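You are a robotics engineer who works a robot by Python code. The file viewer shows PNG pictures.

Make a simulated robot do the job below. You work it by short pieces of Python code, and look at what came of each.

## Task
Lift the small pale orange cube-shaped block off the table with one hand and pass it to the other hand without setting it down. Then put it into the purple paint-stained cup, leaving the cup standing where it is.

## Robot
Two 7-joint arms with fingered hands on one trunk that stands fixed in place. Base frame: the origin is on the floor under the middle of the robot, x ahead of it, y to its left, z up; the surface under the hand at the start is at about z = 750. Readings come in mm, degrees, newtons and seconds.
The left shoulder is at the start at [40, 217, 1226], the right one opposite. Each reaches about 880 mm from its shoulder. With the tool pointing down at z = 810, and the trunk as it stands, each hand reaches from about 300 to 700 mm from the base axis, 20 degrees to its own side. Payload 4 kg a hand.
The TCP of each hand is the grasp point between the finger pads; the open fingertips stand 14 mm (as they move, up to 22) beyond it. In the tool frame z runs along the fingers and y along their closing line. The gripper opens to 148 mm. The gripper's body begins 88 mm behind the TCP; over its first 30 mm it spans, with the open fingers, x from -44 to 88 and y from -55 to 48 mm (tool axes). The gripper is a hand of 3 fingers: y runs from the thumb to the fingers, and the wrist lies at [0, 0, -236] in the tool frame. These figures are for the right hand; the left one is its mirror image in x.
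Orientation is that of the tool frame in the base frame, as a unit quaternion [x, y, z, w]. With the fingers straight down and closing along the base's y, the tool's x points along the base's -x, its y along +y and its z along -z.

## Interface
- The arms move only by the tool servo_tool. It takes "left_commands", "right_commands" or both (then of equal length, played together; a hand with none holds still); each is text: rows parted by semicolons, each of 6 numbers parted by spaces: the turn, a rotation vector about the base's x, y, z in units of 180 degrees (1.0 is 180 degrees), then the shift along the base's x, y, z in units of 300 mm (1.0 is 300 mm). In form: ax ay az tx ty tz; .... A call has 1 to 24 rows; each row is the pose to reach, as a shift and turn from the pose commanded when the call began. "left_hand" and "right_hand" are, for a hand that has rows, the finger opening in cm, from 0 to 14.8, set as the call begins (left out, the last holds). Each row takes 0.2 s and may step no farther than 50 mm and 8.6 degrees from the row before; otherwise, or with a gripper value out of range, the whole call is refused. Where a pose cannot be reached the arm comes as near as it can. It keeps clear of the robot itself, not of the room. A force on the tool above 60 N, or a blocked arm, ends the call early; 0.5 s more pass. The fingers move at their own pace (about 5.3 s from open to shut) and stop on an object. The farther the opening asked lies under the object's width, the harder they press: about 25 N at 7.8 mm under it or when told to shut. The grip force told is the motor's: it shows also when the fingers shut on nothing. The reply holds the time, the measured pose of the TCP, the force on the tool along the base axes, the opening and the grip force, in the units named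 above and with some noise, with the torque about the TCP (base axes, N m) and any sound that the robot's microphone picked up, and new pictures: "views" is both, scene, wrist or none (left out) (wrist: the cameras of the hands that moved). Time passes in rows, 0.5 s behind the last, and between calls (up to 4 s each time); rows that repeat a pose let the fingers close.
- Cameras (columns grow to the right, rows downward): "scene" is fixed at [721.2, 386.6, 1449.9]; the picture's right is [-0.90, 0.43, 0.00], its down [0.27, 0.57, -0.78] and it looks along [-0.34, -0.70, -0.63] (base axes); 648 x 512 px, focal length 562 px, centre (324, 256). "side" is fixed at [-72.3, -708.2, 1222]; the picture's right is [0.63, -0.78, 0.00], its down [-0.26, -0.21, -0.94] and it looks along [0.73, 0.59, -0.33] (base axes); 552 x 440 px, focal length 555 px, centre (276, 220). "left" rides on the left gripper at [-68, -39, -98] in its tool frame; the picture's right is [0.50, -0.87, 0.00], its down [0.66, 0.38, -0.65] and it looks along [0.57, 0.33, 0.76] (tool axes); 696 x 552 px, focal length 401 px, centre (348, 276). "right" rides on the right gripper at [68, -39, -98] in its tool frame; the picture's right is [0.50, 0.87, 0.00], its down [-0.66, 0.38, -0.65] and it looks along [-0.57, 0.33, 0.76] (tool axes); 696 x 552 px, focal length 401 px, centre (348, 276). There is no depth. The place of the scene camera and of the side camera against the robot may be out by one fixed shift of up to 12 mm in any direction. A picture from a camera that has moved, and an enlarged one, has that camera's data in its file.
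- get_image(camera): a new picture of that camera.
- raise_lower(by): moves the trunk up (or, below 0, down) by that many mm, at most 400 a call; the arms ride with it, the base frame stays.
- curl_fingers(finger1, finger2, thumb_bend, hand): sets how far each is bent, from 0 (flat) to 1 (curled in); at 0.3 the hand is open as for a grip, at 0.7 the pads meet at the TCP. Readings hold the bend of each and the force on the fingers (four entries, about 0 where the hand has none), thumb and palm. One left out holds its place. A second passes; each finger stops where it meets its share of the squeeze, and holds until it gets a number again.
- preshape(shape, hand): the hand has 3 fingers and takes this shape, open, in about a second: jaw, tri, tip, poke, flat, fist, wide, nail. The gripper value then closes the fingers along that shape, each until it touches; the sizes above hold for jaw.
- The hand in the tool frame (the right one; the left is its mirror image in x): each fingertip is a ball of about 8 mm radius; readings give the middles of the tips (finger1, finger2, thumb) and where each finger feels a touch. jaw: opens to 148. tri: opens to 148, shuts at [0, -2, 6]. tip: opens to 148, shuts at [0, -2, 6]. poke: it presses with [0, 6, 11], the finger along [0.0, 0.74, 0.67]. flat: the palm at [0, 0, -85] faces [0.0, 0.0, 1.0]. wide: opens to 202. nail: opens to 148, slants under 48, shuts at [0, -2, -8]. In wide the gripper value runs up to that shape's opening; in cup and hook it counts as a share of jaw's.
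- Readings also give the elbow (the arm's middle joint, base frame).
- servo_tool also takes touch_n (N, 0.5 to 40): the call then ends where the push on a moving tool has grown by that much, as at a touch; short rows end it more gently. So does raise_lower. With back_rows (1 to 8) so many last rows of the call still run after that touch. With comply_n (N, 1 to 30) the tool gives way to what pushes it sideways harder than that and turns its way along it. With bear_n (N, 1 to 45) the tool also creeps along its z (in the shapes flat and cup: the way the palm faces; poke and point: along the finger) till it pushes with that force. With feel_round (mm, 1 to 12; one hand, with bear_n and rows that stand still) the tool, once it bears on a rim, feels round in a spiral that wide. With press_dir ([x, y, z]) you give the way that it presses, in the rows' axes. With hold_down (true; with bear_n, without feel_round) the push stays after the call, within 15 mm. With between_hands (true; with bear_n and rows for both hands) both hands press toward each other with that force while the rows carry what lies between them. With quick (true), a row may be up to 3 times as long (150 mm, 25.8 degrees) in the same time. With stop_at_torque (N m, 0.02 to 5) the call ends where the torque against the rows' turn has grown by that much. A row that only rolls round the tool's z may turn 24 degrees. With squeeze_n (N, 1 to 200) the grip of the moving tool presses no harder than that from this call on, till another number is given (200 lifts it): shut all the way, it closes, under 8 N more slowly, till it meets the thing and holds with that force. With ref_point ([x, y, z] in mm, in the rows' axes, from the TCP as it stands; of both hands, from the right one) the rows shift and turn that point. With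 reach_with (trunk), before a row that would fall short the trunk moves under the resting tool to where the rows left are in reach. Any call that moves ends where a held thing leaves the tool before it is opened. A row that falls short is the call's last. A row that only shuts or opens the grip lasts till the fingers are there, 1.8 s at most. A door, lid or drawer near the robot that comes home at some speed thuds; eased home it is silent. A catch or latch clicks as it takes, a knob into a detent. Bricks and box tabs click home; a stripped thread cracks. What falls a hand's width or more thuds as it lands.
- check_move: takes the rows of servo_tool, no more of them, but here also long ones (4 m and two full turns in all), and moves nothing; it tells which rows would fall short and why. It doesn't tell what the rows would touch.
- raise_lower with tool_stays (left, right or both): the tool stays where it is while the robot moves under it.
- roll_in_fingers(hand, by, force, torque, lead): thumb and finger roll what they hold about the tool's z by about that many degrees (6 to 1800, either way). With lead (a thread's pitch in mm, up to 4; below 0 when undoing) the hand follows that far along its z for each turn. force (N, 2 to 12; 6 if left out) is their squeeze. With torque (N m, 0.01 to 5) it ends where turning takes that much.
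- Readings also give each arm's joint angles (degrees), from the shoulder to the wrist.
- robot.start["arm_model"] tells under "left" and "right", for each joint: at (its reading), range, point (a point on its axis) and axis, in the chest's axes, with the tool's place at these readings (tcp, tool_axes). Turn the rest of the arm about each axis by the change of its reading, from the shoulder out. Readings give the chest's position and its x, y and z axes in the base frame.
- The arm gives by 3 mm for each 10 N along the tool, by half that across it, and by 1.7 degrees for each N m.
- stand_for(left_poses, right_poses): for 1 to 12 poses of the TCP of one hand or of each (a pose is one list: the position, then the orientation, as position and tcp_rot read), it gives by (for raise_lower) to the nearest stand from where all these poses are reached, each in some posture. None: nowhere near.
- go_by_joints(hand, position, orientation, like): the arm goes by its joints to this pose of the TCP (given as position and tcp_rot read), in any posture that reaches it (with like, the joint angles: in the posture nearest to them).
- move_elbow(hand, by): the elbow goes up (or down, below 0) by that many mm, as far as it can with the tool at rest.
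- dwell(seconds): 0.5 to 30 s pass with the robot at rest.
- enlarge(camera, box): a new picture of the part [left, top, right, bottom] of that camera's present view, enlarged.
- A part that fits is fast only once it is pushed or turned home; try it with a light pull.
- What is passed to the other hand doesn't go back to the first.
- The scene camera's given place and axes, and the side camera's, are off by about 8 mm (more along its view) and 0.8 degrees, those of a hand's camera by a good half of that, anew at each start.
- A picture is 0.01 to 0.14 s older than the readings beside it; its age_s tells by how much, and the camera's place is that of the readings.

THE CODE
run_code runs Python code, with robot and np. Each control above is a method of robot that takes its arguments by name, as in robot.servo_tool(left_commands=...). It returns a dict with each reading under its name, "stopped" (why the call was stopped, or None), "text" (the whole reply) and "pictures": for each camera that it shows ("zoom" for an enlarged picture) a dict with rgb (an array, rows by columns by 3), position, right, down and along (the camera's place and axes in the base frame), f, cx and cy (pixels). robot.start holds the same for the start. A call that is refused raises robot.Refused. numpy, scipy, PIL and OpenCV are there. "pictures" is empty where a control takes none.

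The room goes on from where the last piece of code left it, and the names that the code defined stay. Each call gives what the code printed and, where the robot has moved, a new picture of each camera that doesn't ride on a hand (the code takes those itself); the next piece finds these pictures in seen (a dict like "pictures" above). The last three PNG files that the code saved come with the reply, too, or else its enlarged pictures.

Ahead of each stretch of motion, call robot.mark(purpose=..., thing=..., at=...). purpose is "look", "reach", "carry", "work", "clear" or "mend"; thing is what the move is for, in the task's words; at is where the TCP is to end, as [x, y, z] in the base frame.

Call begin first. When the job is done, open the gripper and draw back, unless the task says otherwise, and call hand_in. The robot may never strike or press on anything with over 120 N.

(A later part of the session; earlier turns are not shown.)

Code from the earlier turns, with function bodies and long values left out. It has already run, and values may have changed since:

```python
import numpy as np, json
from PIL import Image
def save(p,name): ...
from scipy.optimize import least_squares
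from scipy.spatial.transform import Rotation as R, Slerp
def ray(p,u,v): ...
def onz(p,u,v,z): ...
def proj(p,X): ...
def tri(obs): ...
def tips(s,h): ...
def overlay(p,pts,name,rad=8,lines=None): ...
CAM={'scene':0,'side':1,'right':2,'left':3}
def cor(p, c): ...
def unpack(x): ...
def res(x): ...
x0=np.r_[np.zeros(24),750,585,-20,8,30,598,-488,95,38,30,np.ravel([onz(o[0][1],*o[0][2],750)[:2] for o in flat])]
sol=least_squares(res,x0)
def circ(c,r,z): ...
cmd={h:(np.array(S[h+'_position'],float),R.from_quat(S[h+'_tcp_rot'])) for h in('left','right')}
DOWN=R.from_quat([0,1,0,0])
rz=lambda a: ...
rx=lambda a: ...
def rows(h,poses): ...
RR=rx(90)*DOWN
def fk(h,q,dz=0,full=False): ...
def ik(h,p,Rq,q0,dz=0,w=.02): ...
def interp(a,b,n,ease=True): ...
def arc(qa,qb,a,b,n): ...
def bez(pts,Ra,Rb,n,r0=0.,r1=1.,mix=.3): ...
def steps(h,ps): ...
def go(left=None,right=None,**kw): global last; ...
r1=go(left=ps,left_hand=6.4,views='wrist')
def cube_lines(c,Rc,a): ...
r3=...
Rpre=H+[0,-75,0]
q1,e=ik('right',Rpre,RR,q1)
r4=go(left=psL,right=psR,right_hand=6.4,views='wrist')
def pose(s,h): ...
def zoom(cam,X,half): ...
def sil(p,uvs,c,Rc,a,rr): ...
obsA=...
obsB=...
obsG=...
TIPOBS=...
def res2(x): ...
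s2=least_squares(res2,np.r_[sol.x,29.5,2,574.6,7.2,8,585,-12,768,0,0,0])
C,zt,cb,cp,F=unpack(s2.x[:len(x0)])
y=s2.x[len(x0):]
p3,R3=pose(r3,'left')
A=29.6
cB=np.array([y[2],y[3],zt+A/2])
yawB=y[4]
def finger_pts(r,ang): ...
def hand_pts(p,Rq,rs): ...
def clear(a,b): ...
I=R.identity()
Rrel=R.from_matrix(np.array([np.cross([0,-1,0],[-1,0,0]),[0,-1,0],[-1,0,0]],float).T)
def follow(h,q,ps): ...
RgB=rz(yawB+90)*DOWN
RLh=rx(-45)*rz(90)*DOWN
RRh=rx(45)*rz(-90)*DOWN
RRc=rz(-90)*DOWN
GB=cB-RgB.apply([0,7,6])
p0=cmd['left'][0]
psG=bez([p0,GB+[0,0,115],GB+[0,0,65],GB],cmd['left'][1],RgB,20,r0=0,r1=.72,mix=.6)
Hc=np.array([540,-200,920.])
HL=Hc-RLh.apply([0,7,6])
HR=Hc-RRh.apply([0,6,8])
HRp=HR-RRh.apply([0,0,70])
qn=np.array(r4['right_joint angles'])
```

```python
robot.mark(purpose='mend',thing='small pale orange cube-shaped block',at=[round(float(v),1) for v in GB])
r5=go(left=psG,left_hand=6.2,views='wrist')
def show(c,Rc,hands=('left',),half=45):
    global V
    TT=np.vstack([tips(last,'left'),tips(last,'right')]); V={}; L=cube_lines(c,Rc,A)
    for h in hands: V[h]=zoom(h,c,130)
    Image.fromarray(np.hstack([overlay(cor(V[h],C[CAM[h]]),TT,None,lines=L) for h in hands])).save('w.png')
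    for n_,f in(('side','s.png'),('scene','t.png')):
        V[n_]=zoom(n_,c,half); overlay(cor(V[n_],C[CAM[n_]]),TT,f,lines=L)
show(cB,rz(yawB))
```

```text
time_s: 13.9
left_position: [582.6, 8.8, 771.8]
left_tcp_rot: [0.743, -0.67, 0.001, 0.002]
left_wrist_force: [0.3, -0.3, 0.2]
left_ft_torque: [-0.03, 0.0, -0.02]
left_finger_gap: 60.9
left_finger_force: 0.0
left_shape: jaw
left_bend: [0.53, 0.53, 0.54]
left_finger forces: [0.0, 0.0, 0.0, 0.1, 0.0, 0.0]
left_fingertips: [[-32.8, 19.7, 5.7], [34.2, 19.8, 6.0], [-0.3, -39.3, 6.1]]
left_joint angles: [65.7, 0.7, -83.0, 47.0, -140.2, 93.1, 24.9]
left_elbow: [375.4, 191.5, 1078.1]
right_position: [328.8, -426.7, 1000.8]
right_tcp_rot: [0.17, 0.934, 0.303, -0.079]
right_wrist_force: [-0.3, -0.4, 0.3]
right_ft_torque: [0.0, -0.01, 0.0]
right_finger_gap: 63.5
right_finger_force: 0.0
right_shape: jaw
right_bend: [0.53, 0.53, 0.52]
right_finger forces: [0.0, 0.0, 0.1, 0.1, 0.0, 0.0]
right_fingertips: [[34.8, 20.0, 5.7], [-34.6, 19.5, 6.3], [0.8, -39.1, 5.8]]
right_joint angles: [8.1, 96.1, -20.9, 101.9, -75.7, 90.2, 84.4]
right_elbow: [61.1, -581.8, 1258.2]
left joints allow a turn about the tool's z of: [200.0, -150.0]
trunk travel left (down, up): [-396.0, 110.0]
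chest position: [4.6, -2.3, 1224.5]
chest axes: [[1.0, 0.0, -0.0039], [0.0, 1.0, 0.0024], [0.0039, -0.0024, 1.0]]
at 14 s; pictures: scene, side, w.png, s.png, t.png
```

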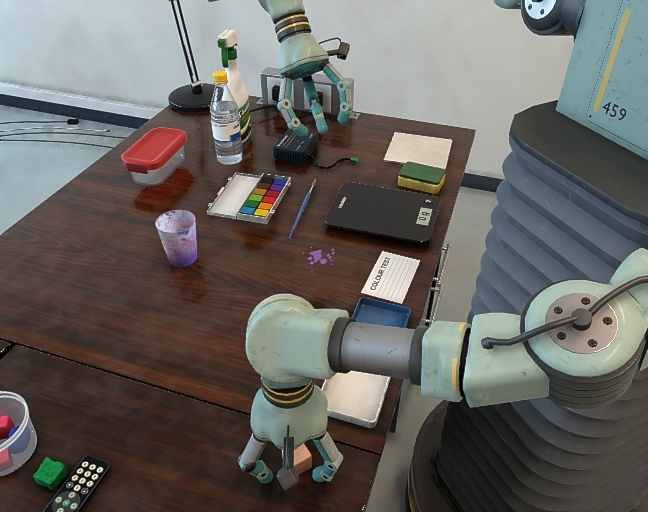

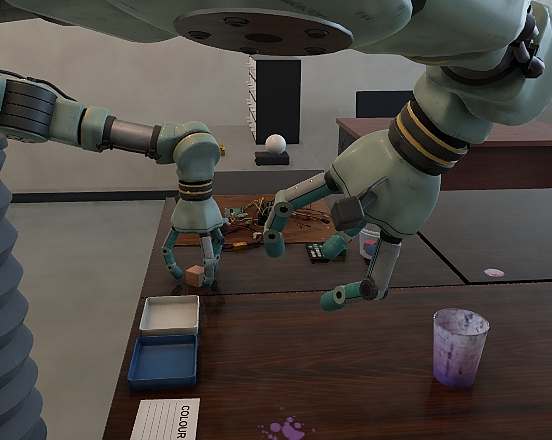

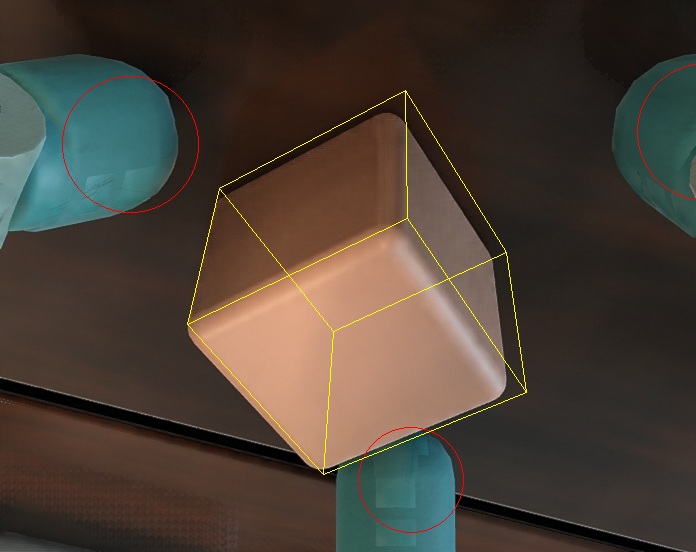

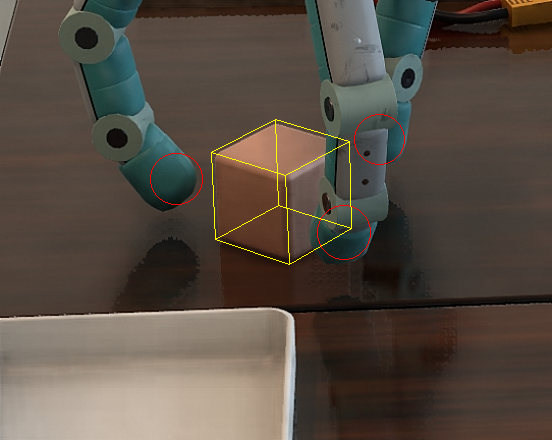

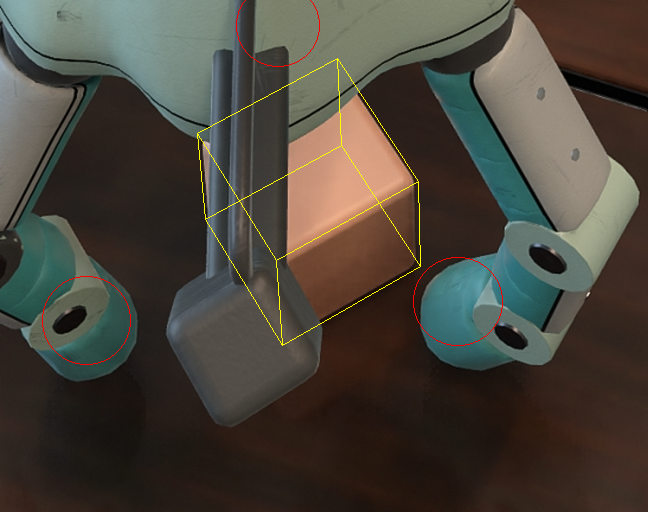

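```python
r6=go(left=[cmd['left']]*3,left_hand=0,squeeze_n=10)
show(cB,rz(yawB))
```

```text
time_s: 16.2
left_position: [582.3, 9.1, 771.6]
left_tcp_rot: [0.743, -0.67, 0.0, 0.001]
left_wrist_force: [0.3, 0.5, 0.6]
left_mean force: [-0.12, -0.25, 0.01]
left_ft_torque: [-0.03, -0.02, -0.02]
left_finger_gap: 23.9
left_finger_force: 9.8
left_shape: jaw
left_bend: [0.62, 0.62, 0.66]
left_finger forces: [8.6, 8.4, 0.0, 0.0, 7.4, 0.1]
left_fingertips: [[-20.7, 11.0, 6.0], [21.0, 10.8, 5.8], [-0.1, -13.1, 4.9]]
left_touch: [[-15.1, 11.3, 6.4], [14.5, 10.7, 6.6], [-0.1, -8.4, 5.6]]
left_joint angles: [65.7, 0.8, -83.0, 47.1, -140.2, 93.1, 25.0]
left_elbow: [375.3, 189.9, 1078.8]
right_position: [328.8, -426.7, 1000.8]
right_tcp_rot: [0.17, 0.934, 0.303, -0.079]
right_wrist_force: [0.4, -0.1, 0.5]
right_mean force: [-0.02, 0.0, 0.07]
right_ft_torque: [0.01, 0.03, -0.01]
right_finger_gap: 63.5
right_finger_force: 0.1
right_shape: jaw
right_bend: [0.53, 0.53, 0.52]
right_finger forces: [0.1, 0.1, 0.0, 0.1, 0.0, 0.0]
right_fingertips: [[34.8, 20.0, 5.7], [-34.6, 19.5, 6.3], [0.8, -39.1, 5.8]]
right_joint angles: [8.1, 96.1, -20.9, 101.9, -75.7, 90.2, 84.4]
right_elbow: [61.1, -581.8, 1258.2]
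left joints allow a turn about the tool's z of: [200.0, -150.0]
trunk travel left (down, up): [-396.0, 110.0]
chest position: [4.6, -2.2, 1224.5]
chest axes: [[1.0, 0.0, -0.0039], [0.0, 1.0, 0.0024], [0.0039, -0.0024, 1.0]]
at 16 s; pictures: scene, side, w.png, s.png, t.png
```

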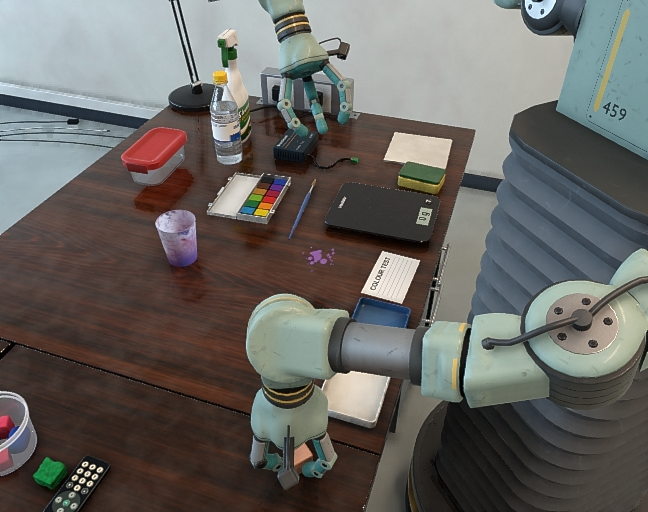

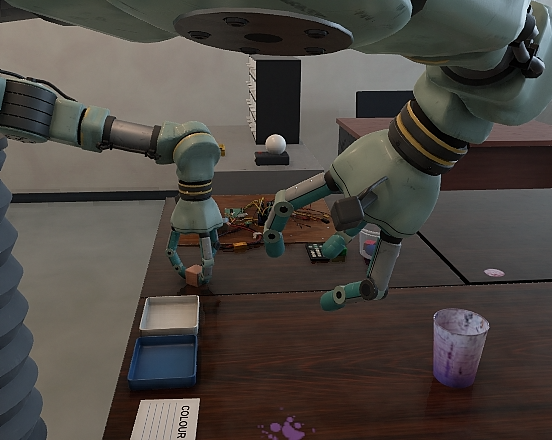

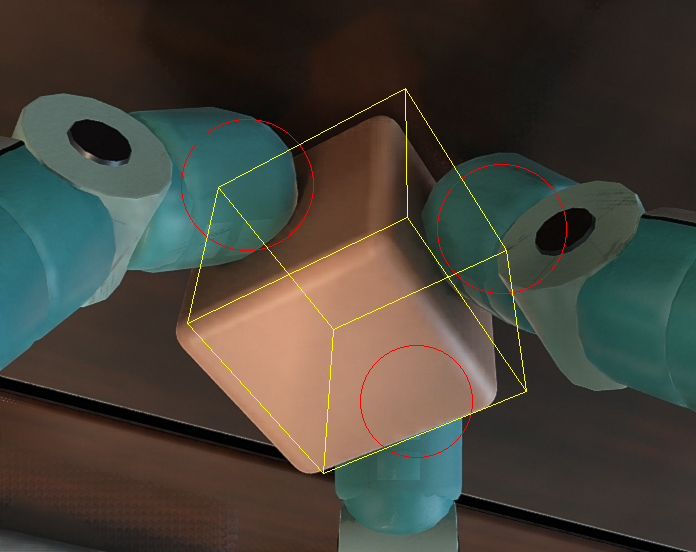

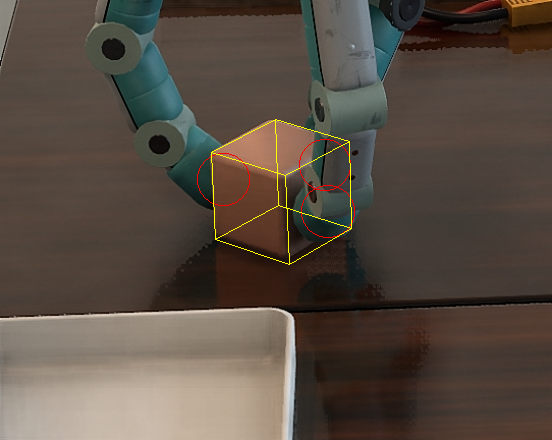

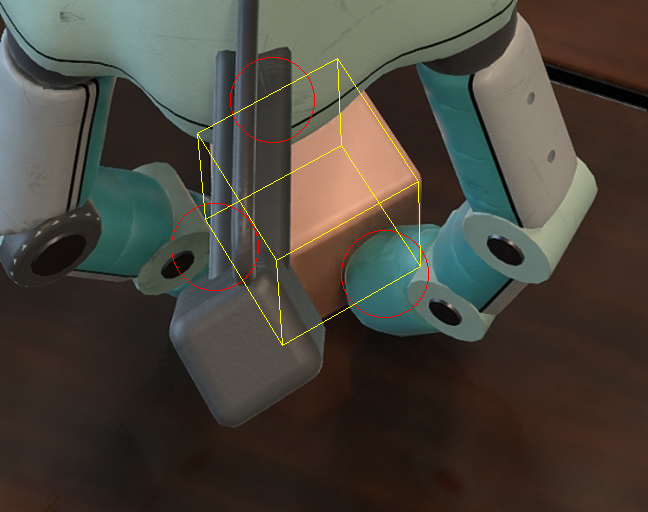

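```python
n=18
p0=cmd['left'][0]
psL=bez([p0,p0+[0,0,120],HL+[10,80,0],HL],RgB,RLh,n,r0=.1,r1=1.,mix=.4)
qt,e=ik('right',HRp,RRh,np.array([80,50,-100,85,-50,55,160.]))
psR=arc(np.array(r6['right_joint angles']),qt,cmd['right'],(HRp,RRh),n)
print(steps('left',psL),steps('right',psR))
ck=robot.check_move(left_commands=rows('left',psL+[psL[-1]]),right_commands=rows('right',psR+[(HR,RRh)]))['text']; print(ck)
if ck.startswith('every row'):
    robot.mark(purpose='carry',thing='small pale orange cube-shaped block',at=[round(float(v),1) for v in HL])
    r7=go(left=psL,right=psR)
    pl,Rl=pose(r7,'left'); show(pl+Rl.apply([0,7,6]),Rl,('left','right'),60)
```

```text
(np.float64(21.512391877531844), np.float64(3.746206467880327)) (np.float64(25.10950670065651), np.float64(5.789124133643297))
every row is in reach
left fingertips at the last pose, as now bent (base frame): [[535.0, -186.0, 906.0], [535.0, -215.0, 935.0], [559.0, -199.0, 921.0]]
right fingertips at the last pose, as now bent (base frame): [[552.0, -175.0, 948.0], [552.0, -225.0, 898.0], [492.0, -200.0, 923.0]]
time_s: 21.1
left_position: [546.6, -195.8, 925.1]
left_tcp_rot: [0.654, -0.653, 0.273, 0.269]
left_wrist_force: [0.1, 0.5, 0.4]
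left_ft_torque: [0.04, -0.01, -0.01]
left_finger_gap: 23.5
left_finger_force: 10.0
left_shape: jaw
left_bend: [0.62, 0.62, 0.66]
left_finger forces: [11.0, 10.9, 0.1, 0.0, 4.4, 0.0]
left_fingertips: [[-20.5, 11.7, 5.7], [19.8, 12.0, 5.6], [-0.1, -13.1, 4.9]]
left_touch: [[-15.4, 12.6, 6.0], [15.1, 11.8, 6.0], [-0.3, -7.0, 5.7]]
left_joint angles: [59.3, -1.1, -58.4, 67.1, -127.4, 77.8, 29.5]
left_elbow: [362.5, 183.0, 1054.1]
right_position: [531.9, -253.5, 976.3]
right_tcp_rot: [0.652, 0.654, 0.27, -0.27]
right_wrist_force: [0.2, -0.7, 1.1]
right_ft_torque: [-0.02, 0.0, 0.02]
right_finger_gap: 63.5
right_finger_force: 0.0
right_shape: jaw
right_bend: [0.53, 0.53, 0.52]
right_finger forces: [0.0, 0.0, 0.1, 0.1, 0.0, 0.0]
right_fingertips: [[34.8, 20.0, 5.7], [-34.6, 19.5, 6.3], [0.8, -39.1, 5.8]]
right_joint angles: [54.3, 49.2, -42.5, 80.6, -107.2, 105.1, 169.3]
right_elbow: [258.6, -479.3, 1094.0]
left joints allow a turn about the tool's z of: [200.0, -160.0]
right joints allow a turn about the tool's z of: [30.0, -340.0]
trunk travel left (down, up): [-396.0, 110.0]
chest position: [5.6, -1.9, 1224.2]
chest axes: [[1.0, 0.0, -0.0048], [0.0, 1.0, 0.0019], [0.0048, -0.0019, 1.0]]
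at 21 s; pictures: scene, side, w.png, s.png, t.png
```

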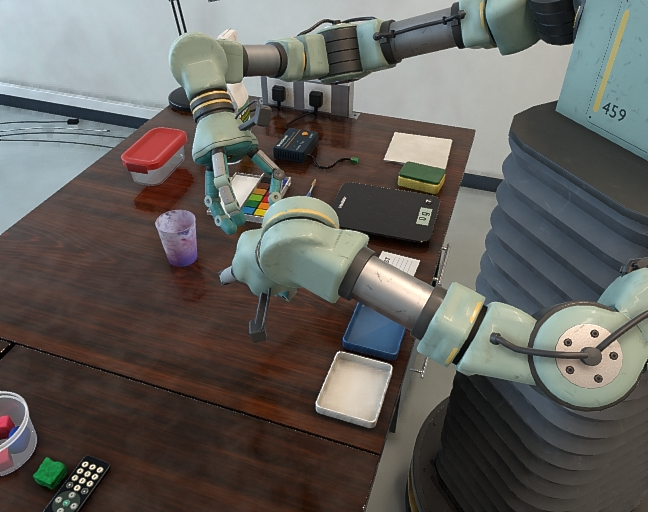

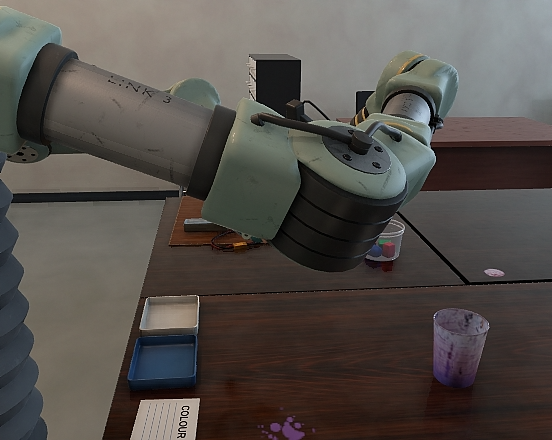

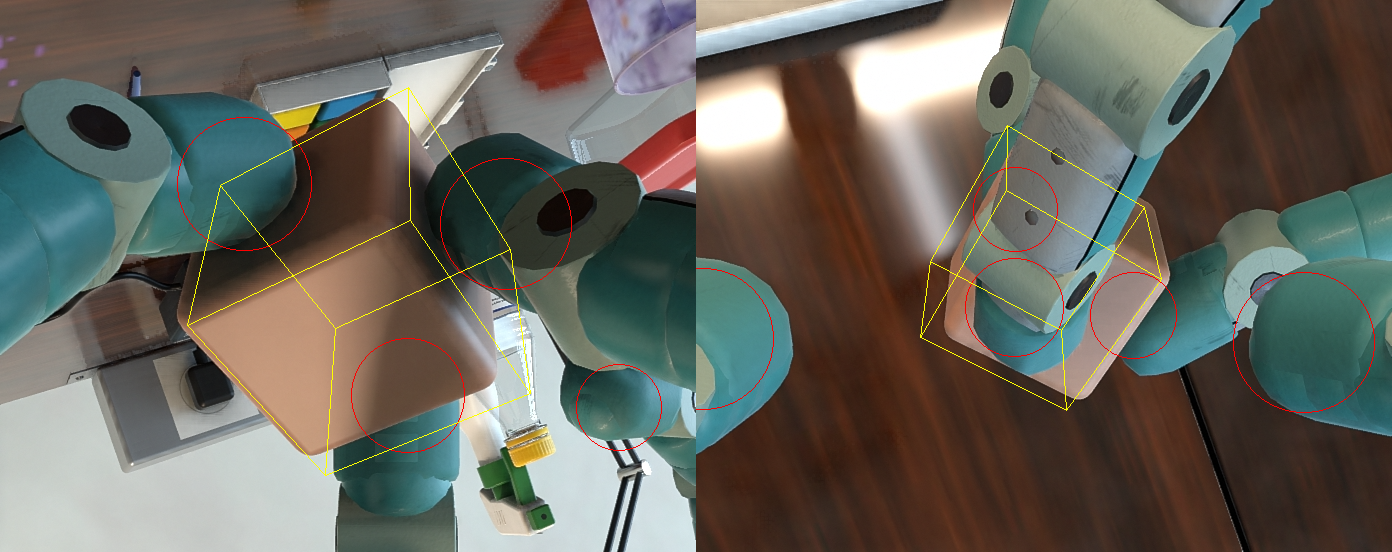

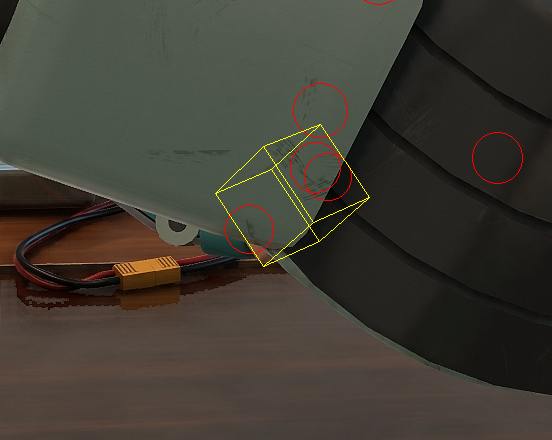

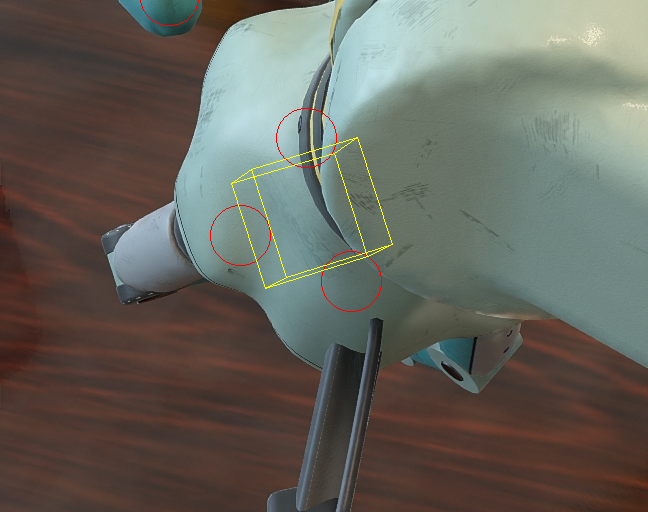

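```python
V7=dict(V)
wl=robot.get_image(camera='left')['pictures']['left']; wr=robot.get_image(camera='right')['pictures']['right']
Image.fromarray(np.hstack([wl['rgb'],wr['rgb']]).astype(np.uint8)).save('a.png')
m1=robot.enlarge(camera='right',box=[190,90,510,370])['pictures']['zoom']; save(m1,'b.png')
Image.fromarray(np.hstack([V7['left']['rgb'],V7['right']['rgb']]).astype(np.uint8)).save('c.png')
```

```text
at 21 s; pictures: a.png, b.png, c.png
```

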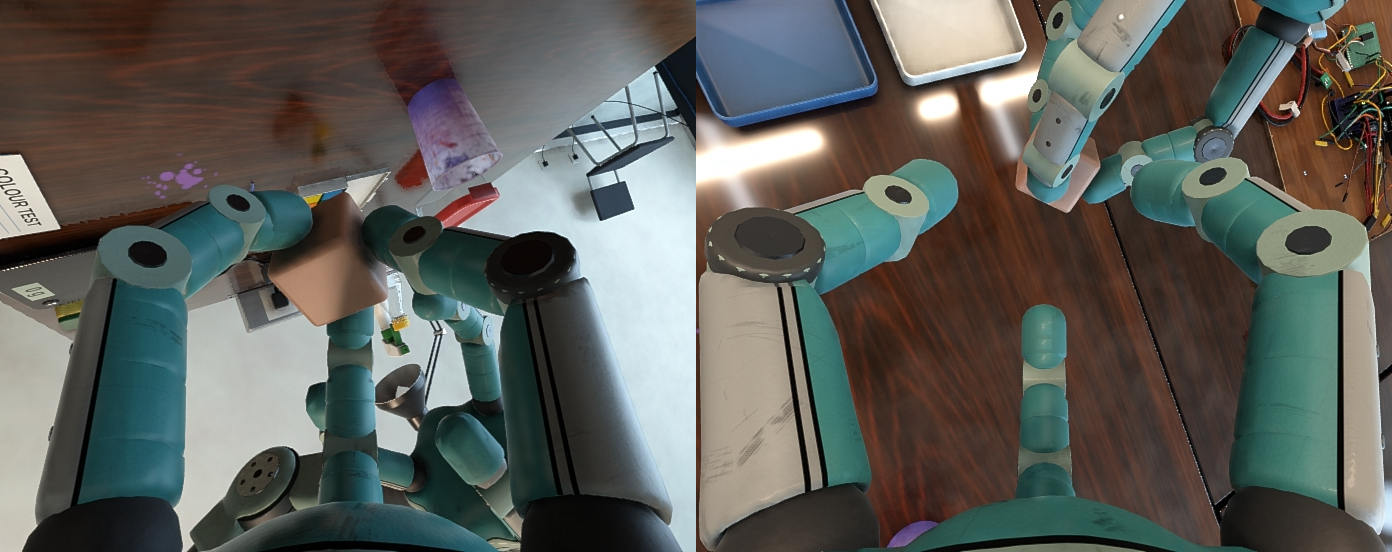

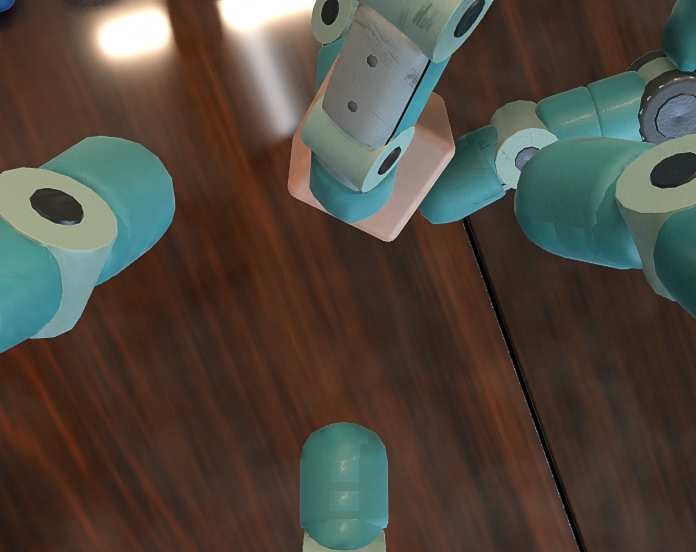

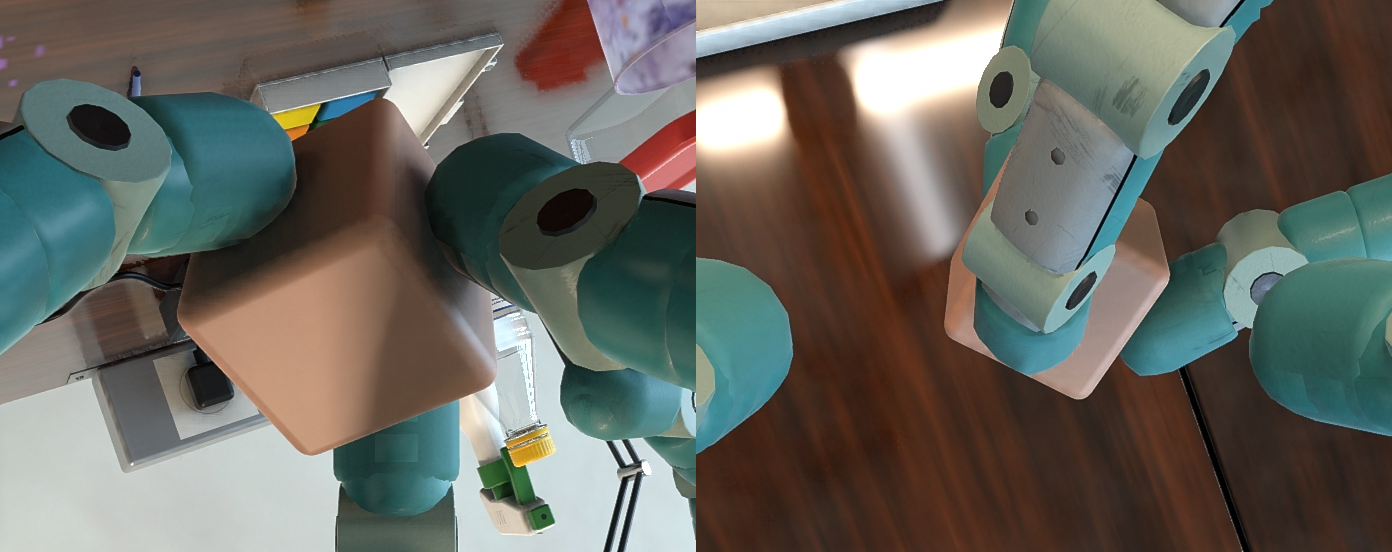

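```python
oL=[(381,98),(340,116),(305,134),(405,121),(432,161),(186,275),(178,320),(238,390),(312,455),(400,423),(460,401),(496,374),(493,325)]
oR=[(u-696,v) for u,v in[(985,197),(965,235),(950,265),(945,326),(965,346),(1050,386),(1079,399),(1105,370),(1140,320),(1169,275),(1163,243),(1153,208)]]
pl,Rl=pose(r7,'left'); pr,Rr_=pose(r7,'right'); cn=pl+Rl.apply([0,7.7,6])
for nm,ob in(('L',[('left',oL)]),('R',[('right',oR)]),('both',[('left',oL),('right',oR)])):
    def f(x):
        r=list(x[:3]/3)+list(x[3:]/5)
        for h,o in ob: r+=list(sil(cor(V7[h],C[CAM[h]]),o,cn+Rl.apply(x[:3]),Rl*R.from_rotvec(np.radians(x[3:])),A,2.2)/.5)
        return r
    s=least_squares(f,np.ones(6)*.01); print(nm,s.x,round(s.cost,1),'in right tool',Rr_.inv().apply(cn+Rl.apply(s.x[:3])-pr))
print(Rr_.inv().apply(cn-pr), cmd['right'][0]-pr)
print(robot.check_move(right_commands=rows('right',bez([cmd['right'][0],HR],RRh,RRh,8)+bez([HR,[560,-330,960],[600,-481,960],[600,-481,852]],RRh,RRc,14,r1=.8)))['text'])
```

```text
L [-0.98  2.02  1.51  1.04 -1.21  0.77] 0.7 in right tool [-2.89  5.1  77.99]
R [-1.41 -3.34 -0.98  1.82  0.99  0.39] 1.1 in right tool [-0.38 10.46 78.4 ]
both [-2.62 -1.97 -1.6   1.49 -0.22 -1.72] 113.4 in right tool [ 0.23  9.09 79.62]
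[-1.37  7.11 77.  ] [ 2.1  -1.65 -1.15]
every row is in reach
right fingertips at the last pose, as now bent (base frame): [[618.0, -445.0, 847.0], [618.0, -515.0, 847.0], [558.0, -480.0, 847.0]]
at 21 s; pictures: scene, side
```

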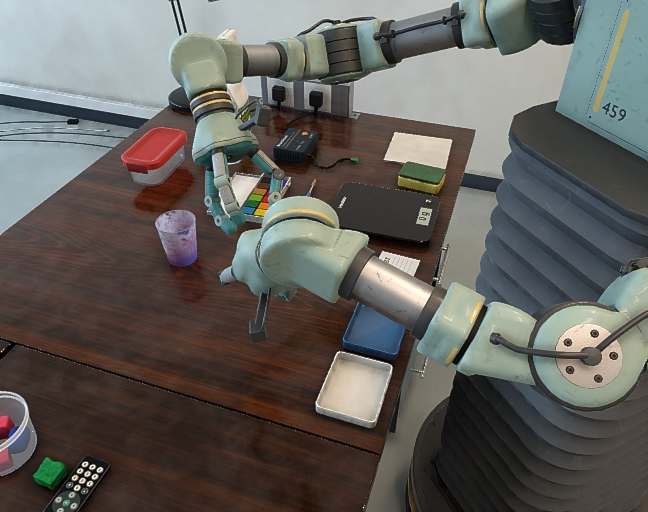

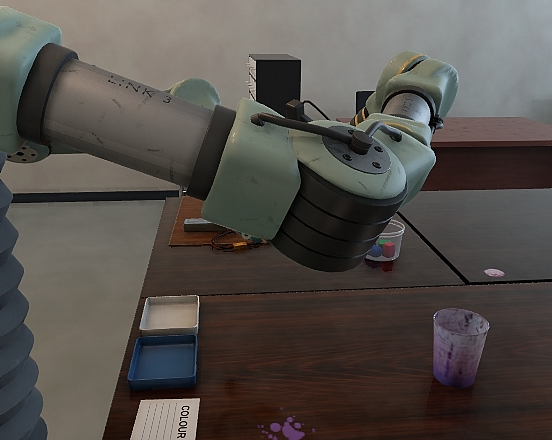

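```python
HR2=cmd['right'][0]+RRh.apply([-1.2,1.3,69])
hl=hand_pts(pl,Rl,(23.3,23.3,13)); d=HR2-cmd['right'][0]
print('clear',min(clear(hl,hand_pts(pr+d*s,Rr_,(40,)*3)) for s in np.linspace(0,1,20)))
robot.mark(purpose='reach',thing='small pale orange cube-shaped block',at=[round(float(v),1) for v in HR2])
r8=go(right=bez([cmd['right'][0],HR2],RRh,RRh,8))
pl,Rl=pose(r8,'left'); cn=pl+Rl.apply([0,7.7,6])
pr,Rr_=pose(r8,'right'); print(Rr_.inv().apply(cn-pr))
V8={h:zoom(h,cn,190) for h in('left','right')}
Image.fromarray(np.hstack([V8['left']['rgb'],V8['right']['rgb']]).astype(np.uint8)).save('c.png')
save(zoom('side',cn,60),'s.png')
```

```text
clear 10.190453787709316
time_s: 23.2
left_position: [546.6, -195.8, 925.0]
left_tcp_rot: [0.654, -0.653, 0.273, 0.269]
left_wrist_force: [0.1, 0.7, 0.2]
left_ft_torque: [0.01, 0.01, 0.01]
left_finger_gap: 23.8
left_finger_force: 10.3
left_shape: jaw
left_bend: [0.62, 0.62, 0.66]
left_finger forces: [11.0, 11.0, 0.0, 0.0, 3.8, 0.0]
left_fingertips: [[-20.5, 11.7, 5.7], [19.8, 12.0, 5.6], [-0.1, -13.1, 4.9]]
left_touch: [[-15.2, 12.6, 5.2], [15.0, 11.4, 6.0], [-0.5, -6.9, 4.7]]
left_joint angles: [59.2, -1.2, -58.4, 67.0, -127.4, 77.8, 29.5]
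left_elbow: [362.5, 183.0, 1054.1]
right_position: [532.5, -206.1, 926.4]
right_tcp_rot: [0.652, 0.655, 0.27, -0.271]
right_wrist_force: [0.2, -0.2, -0.2]
right_ft_torque: [0.0, -0.01, -0.03]
right_finger_gap: 63.5
right_finger_force: 0.2
right_shape: jaw
right_bend: [0.53, 0.53, 0.52]
right_finger forces: [0.0, 0.0, 0.1, 0.0, 0.0, 0.1]
right_fingertips: [[34.8, 20.0, 5.7], [-34.6, 19.5, 6.3], [0.8, -39.1, 5.8]]
right_joint angles: [48.0, 43.0, -39.7, 82.4, -112.4, 100.5, 173.3]
right_elbow: [263.9, -449.8, 1054.7]
right joints allow a turn about the tool's z of: [0.0, -340.0]
trunk travel left (down, up): [-396.0, 110.0]
chest position: [5.7, -1.7, 1224.5]
chest axes: [[1.0, 0.0, -0.0049], [0.0, 1.0, 0.0018], [0.0049, -0.0018, 1.0]]
[0.23 6.46 8.26]
at 23 s; pictures: scene, side, c.png, s.png
```

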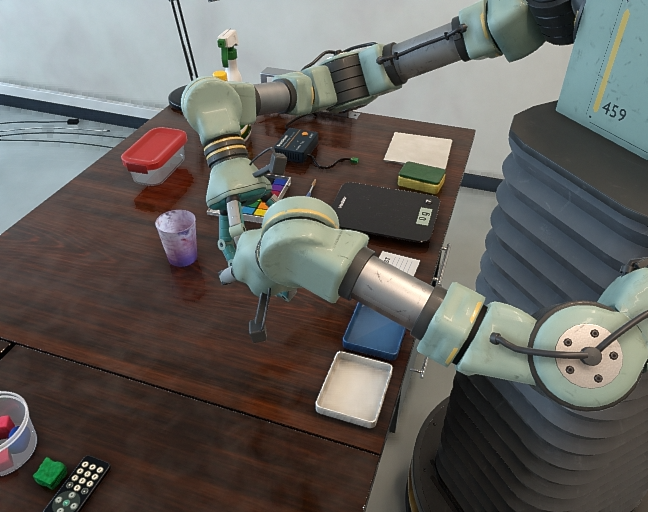

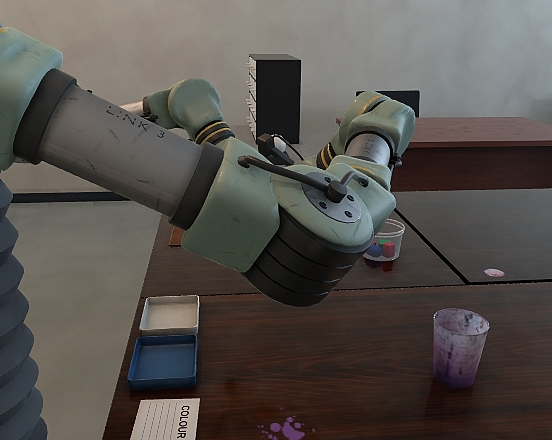

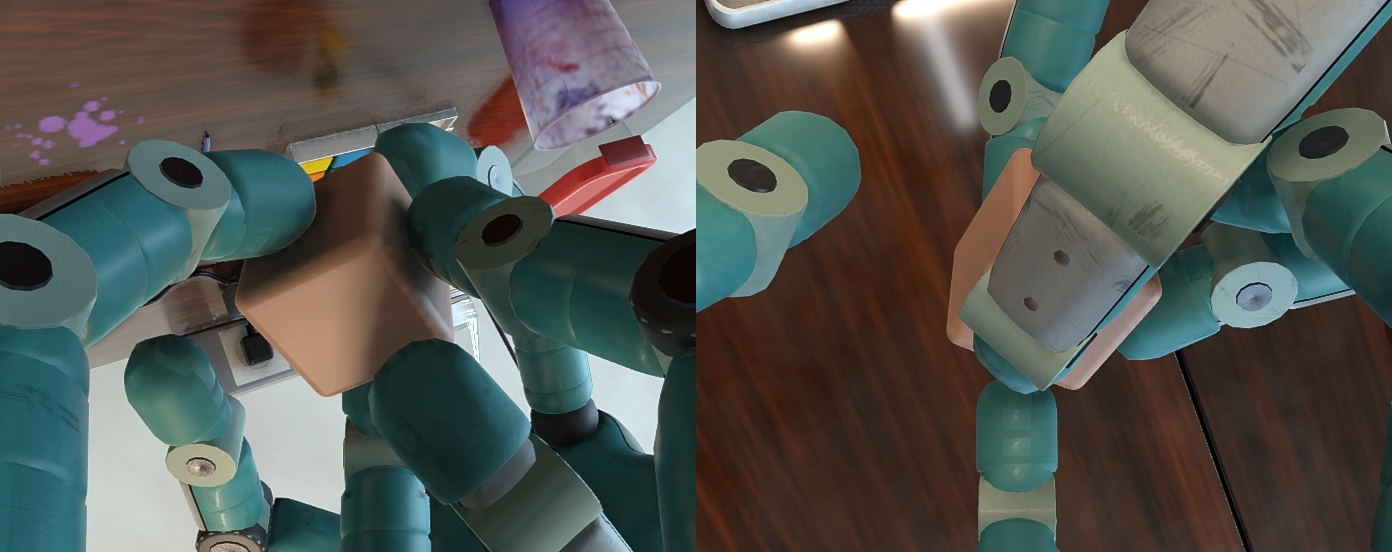

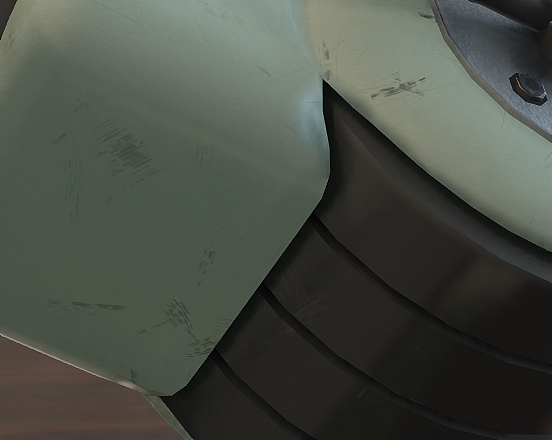

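```python
r9=go(right=[cmd['right']]*3,right_hand=0,squeeze_n=10)
V9={h:zoom(h,cn,190) for h in('left','right')}
Image.fromarray(np.hstack([V9['left']['rgb'],V9['right']['rgb']]).astype(np.uint8)).save('c.png')
pl,Rl=pose(r9,'left'); pr,Rr_=pose(r9,'right')
print('right tips in block frame',Rl.inv().apply(tips(r9,'right')-cn))
```

```text
time_s: 26.0
left_position: [546.8, -195.9, 925.3]
left_tcp_rot: [0.654, -0.653, 0.273, 0.269]
left_wrist_force: [0.5, 0.3, 0.4]
left_mean force: [0.18, -0.06, 0.05]
left_ft_torque: [0.01, 0.02, -0.03]
left_finger_gap: 22.0
left_finger_force: 9.3
left_shape: jaw
left_bend: [0.62, 0.62, 0.66]
left_finger forces: [10.6, 11.7, 0.0, 0.0, 3.6, 0.0]
left_fingertips: [[-20.5, 11.7, 5.7], [19.8, 12.0, 5.6], [-0.1, -13.1, 4.9]]
left_touch: [[-15.7, 11.8, 6.0], [15.1, 12.3, 6.5], [0.8, -7.2, 5.0]]
left_joint angles: [59.3, -1.2, -58.4, 67.0, -127.4, 77.8, 29.5]
left_elbow: [362.2, 183.5, 1053.0]
right_position: [532.3, -205.8, 926.1]
right_tcp_rot: [0.652, 0.655, 0.27, -0.271]
right_wrist_force: [0.0, 1.4, -0.1]
right_mean force: [-0.02, 0.07, -0.07]
right_ft_torque: [0.04, 0.0, 0.05]
right_finger_gap: 24.3
right_finger_force: 10.3
right_shape: jaw
right_bend: [0.62, 0.62, 0.66]
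right_finger forces: [7.6, 7.6, 0.0, 0.0, 7.8, 0.0]
right_fingertips: [[21.0, 10.5, 4.7], [-20.8, 10.8, 5.0], [-0.4, -13.2, 5.7]]
right_touch: [[15.2, 11.2, 4.5], [-15.2, 10.9, 5.0], [-0.3, -7.7, 4.8]]
right_joint angles: [47.9, 43.0, -39.7, 82.4, -112.4, 100.5, 173.3]
right_elbow: [263.9, -449.8, 1054.7]
right joints allow a turn about the tool's z of: [0.0, -340.0]
trunk travel left (down, up): [-396.0, 110.0]
chest position: [5.6, -1.6, 1224.5]
chest axes: [[1.0, 0.0, -0.0049], [0.0, 1.0, 0.0017], [0.0049, -0.0017, 1.0]]
right tips in block frame [[  3.12  -3.9  -20.76]
 [  2.81  -4.1   21.04]
 [  2.21  19.85   0.58]]
at 26 s; pictures: scene, side, c.png
```

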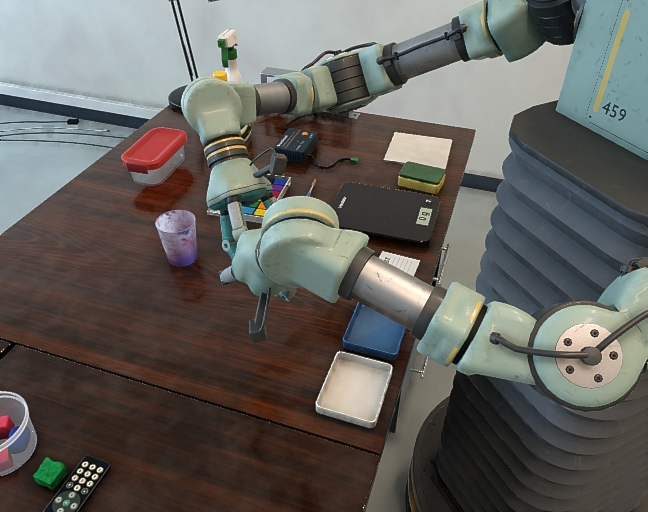

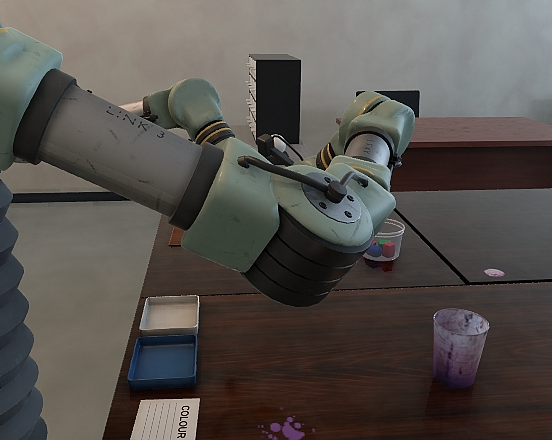

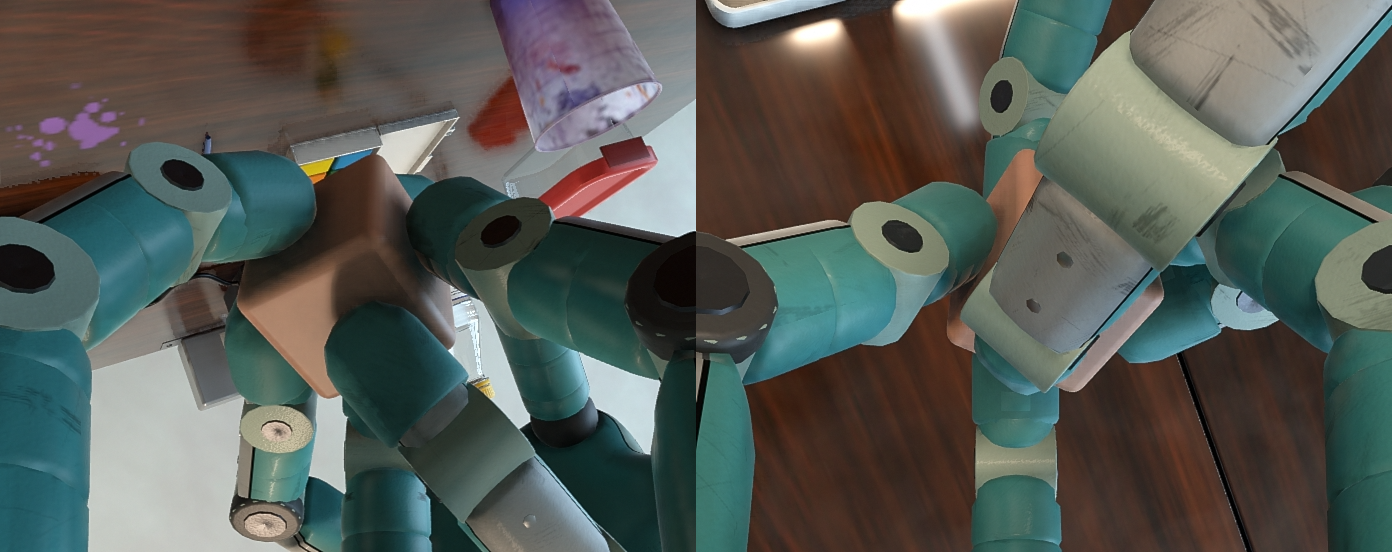

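```python
hr=hand_pts(pr,Rr_,(23.3,23.3,13))
for r_ in (35,37,39,41):
    print(r_,round(min(clear(hr,hand_pts(pl,Rl,(23+(r_-23)*s,)*2+(13+(r_-13)*s,))) for s in np.linspace(0,1,8)),1),round(min(clear(hr,hand_pts(pl-Rl.apply([0,0,d]),Rl,(r_,)*3)) for d in range(0,90,3)),1))
p0=cmd['left'][0]; Lb=p0-RLh.apply([0,0,130])
robot.mark(purpose='clear',thing='small pale orange cube-shaped block',at=[round(float(v),1) for v in Lb])
r10=go(left=[cmd['left']],left_hand=6.2)
if not r10['stopped'] and r10['left_finger_gap']>55 and r10['right_finger_force']>6:
    r11=go(left=bez([p0,Lb],RLh,RLh,9))
pr,Rr_=pose(last,'right'); cn=pr+Rr_.apply([0,7,8])
V11={h:zoom(h,cn,150) for h in('left','right')}
Image.fromarray(np.hstack([V11['left']['rgb'],V11['right']['rgb']]).astype(np.uint8)).save('c.png')
```

```text
35 6.9 7.9
37 6.9 9.1
39 6.9 9.8
41 6.9 10.7
time_s: 27.4
left_position: [546.8, -196.3, 923.6]
left_tcp_rot: [0.654, -0.653, 0.273, 0.269]
left_wrist_force: [-0.5, 0.2, 0.2]
left_mean force: [0.43, -0.18, 0.24]
left_ft_torque: [-0.03, -0.01, 0.01]
left_finger_gap: 62.8
left_finger_force: 0.0
left_shape: jaw
left_bend: [0.53, 0.53, 0.53]
left_finger forces: [0.0, 0.0, 0.1, 0.0, 0.0, 0.1]
left_fingertips: [[-33.7, 20.1, 5.7], [33.9, 20.4, 6.5], [0.3, -39.2, 6.5]]
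left_joint angles: [59.2, -1.2, -58.4, 67.0, -127.4, 77.8, 29.5]
left_elbow: [361.3, 183.0, 1049.6]
right_position: [532.6, -206.1, 926.5]
right_tcp_rot: [0.652, 0.655, 0.27, -0.271]
right_wrist_force: [-0.2, 0.5, 0.4]
right_mean force: [-0.44, 0.15, 0.12]
right_ft_torque: [0.01, -0.03, -0.01]
right_finger_gap: 24.2
right_finger_force: 9.9
right_shape: jaw
right_bend: [0.62, 0.62, 0.66]
right_finger forces: [7.8, 7.7, 0.0, 0.0, 7.5, 0.0]
right_fingertips: [[20.1, 10.7, 5.6], [-20.8, 10.8, 5.0], [-0.4, -13.2, 5.7]]
right_touch: [[14.6, 11.0, 5.3], [-15.2, 10.5, 4.9], [-0.7, -8.1, 5.1]]
right_joint angles: [48.0, 43.0, -39.7, 82.4, -112.4, 100.5, 173.3]
right_elbow: [263.9, -449.8, 1054.7]
left joints allow a turn about the tool's z of: [200.0, -160.0]
trunk travel left (down, up): [-396.0, 110.0]
chest position: [5.6, -1.6, 1224.5]
chest axes: [[1.0, 0.0, -0.0049], [0.0, 1.0, 0.0017], [0.0049, -0.0017, 1.0]]
time_s: 29.7
left_position: [547.2, -103.5, 1017.3]
left_tcp_rot: [0.654, -0.653, 0.273, 0.269]
left_wrist_force: [0.6, -0.1, 0.5]
left_ft_torque: [-0.02, -0.02, -0.02]
left_finger_gap: 62.6
left_finger_force: 0.1
left_shape: jaw
left_bend: [0.53, 0.53, 0.53]
left_finger forces: [0.0, 0.0, 0.1, 0.1, 0.0, 0.0]
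left_fingertips: [[-33.7, 20.1, 5.7], [33.9, 20.4, 6.5], [0.3, -39.2, 6.5]]
left_joint angles: [64.8, 11.8, -54.2, 83.2, -123.9, 89.4, 32.3]
left_elbow: [377.5, 265.6, 1087.6]
right_position: [532.5, -206.1, 926.3]
right_tcp_rot: [0.652, 0.655, 0.27, -0.271]
right_wrist_force: [-0.4, -0.1, -0.3]
right_ft_torque: [0.03, 0.01, -0.03]
right_finger_gap: 24.2
right_finger_force: 9.8
right_shape: jaw
right_bend: [0.62, 0.62, 0.66]
right_finger forces: [8.4, 8.3, 0.1, 0.0, 7.3, 0.0]
right_fingertips: [[20.1, 10.7, 5.6], [-20.2, 10.3, 4.8], [-0.4, -13.2, 5.7]]
right_touch: [[15.9, 11.3, 5.1], [-14.4, 11.3, 5.6], [-0.5, -7.3, 5.1]]
right_joint angles: [47.9, 43.0, -39.7, 82.3, -112.4, 100.4, 173.1]
right_elbow: [263.6, -448.3, 1052.4]
left joints allow a turn about the tool's z of: [210.0, -160.0]
trunk travel left (down, up): [-396.0, 110.0]
chest position: [7.5, -0.7, 1225.4]
chest axes: [[1.0, 0.0, -0.0049], [0.0, 1.0, 0.0013], [0.0049, -0.0013, 1.0]]
at 30 s; pictures: scene, side, c.png
```

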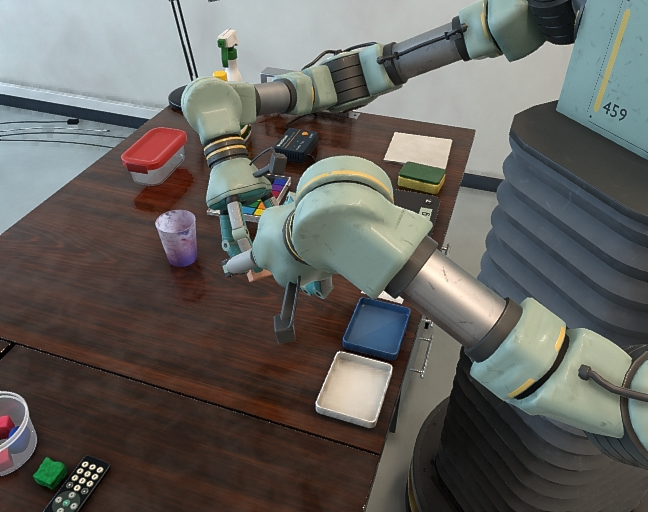

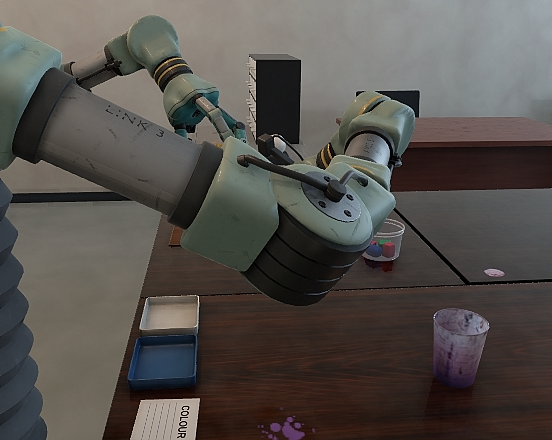

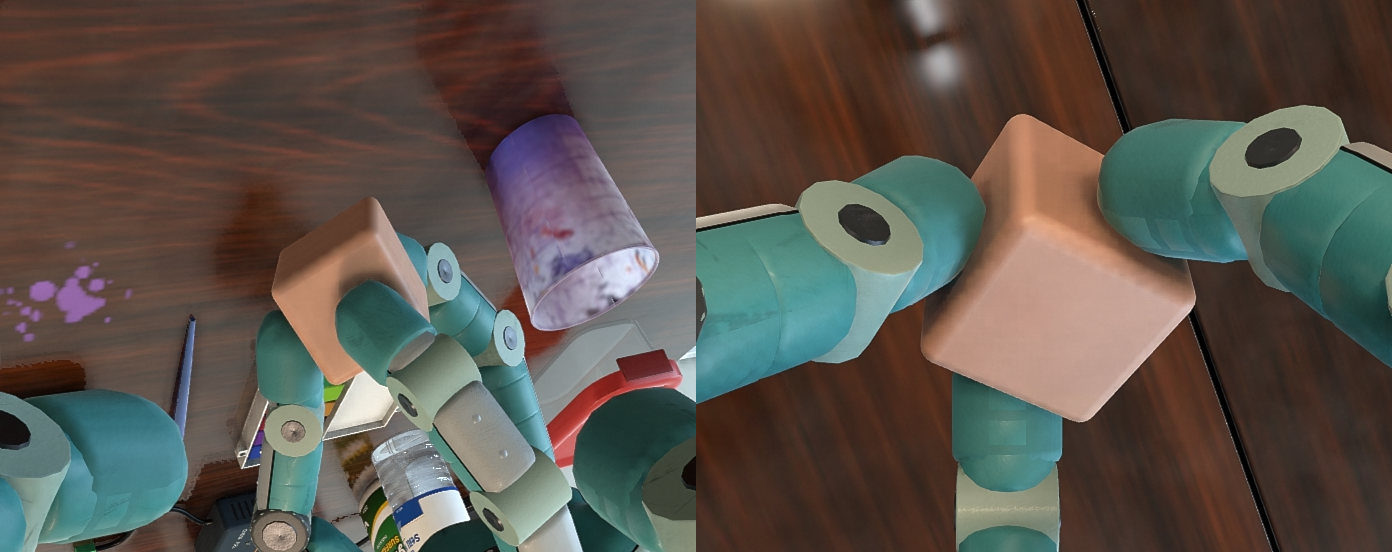

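```python
rimz=zt+cp[2]; print(cp,rimz)
for yw in(-90,-70,-50,-30):
    Rc_=rz(yw)*DOWN; Pc=np.array([cp[0],cp[1],rimz+17.5])-Rc_.apply([0,6,0]); p0=cmd['right'][0]
    ps=bez([p0,[555,-310,945],Pc+[0,0,100],Pc+[0,0,28]],RRh,Rc_,18,r1=.85)
    print(yw,steps('right',ps),follow('right',np.array(last['right_joint angles']),ps[::2]+[(Pc,Rc_)]))
    print(robot.check_move(right_commands=rows('right',ps+[(Pc,Rc_),(Pc+[0,0,60],Rc_),(Pc+[-40,20,130],Rc_)]))['text'])
```

```text
[ 600.17 -481.49   87.06   36.32   26.49] 837.660713410555
-90 (np.float64(27.843718080202006), np.float64(4.0999515273578275)) (array([  69.46,   39.85,  -66.67,   36.96, -138.1 ,  100.26,  144.01]), np.float64(0.002238555812396125))
every row is in reach
right fingertips at the last pose, as now bent (base frame): [[563.0, -440.0, 982.0], [563.0, -480.0, 982.0], [539.0, -460.0, 982.0]]
-70 (np.float64(28.066824175605564), np.float64(4.467350076570839)) (array([  70.38,   39.85,  -69.37,   36.01, -135.43,   99.07,  124.08]), np.float64(0.002414568655208852))
every row is in reach
right fingertips at the last pose, as now bent (base frame): [[556.0, -440.0, 982.0], [569.0, -477.0, 982.0], [540.0, -467.0, 982.0]]
-50 (np.float64(28.279488041580716), np.float64(5.421805157225158)) (array([  71.32,   39.56,  -71.94,   34.59, -132.88,   97.92,  103.85]), np.float64(0.0027201637205401326))
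every row is in reach
right fingertips at the last pose, as now bent (base frame): [[549.0, -442.0, 982.0], [575.0, -472.0, 982.0], [543.0, -473.0, 982.0]]
-30 (np.float64(28.456559960846707), np.float64(6.716640243987548)) (array([  72.25,   39.02,  -74.37,   32.8 , -130.44,   96.87,   83.38]), np.float64(0.003188355769169909))
every row is in reach
right fingertips at the last pose, as now bent (base frame): [[543.0, -446.0, 982.0], [578.0, -466.0, 982.0], [548.0, -477.0, 982.0]]
at 30 s; pictures: scene, side
```

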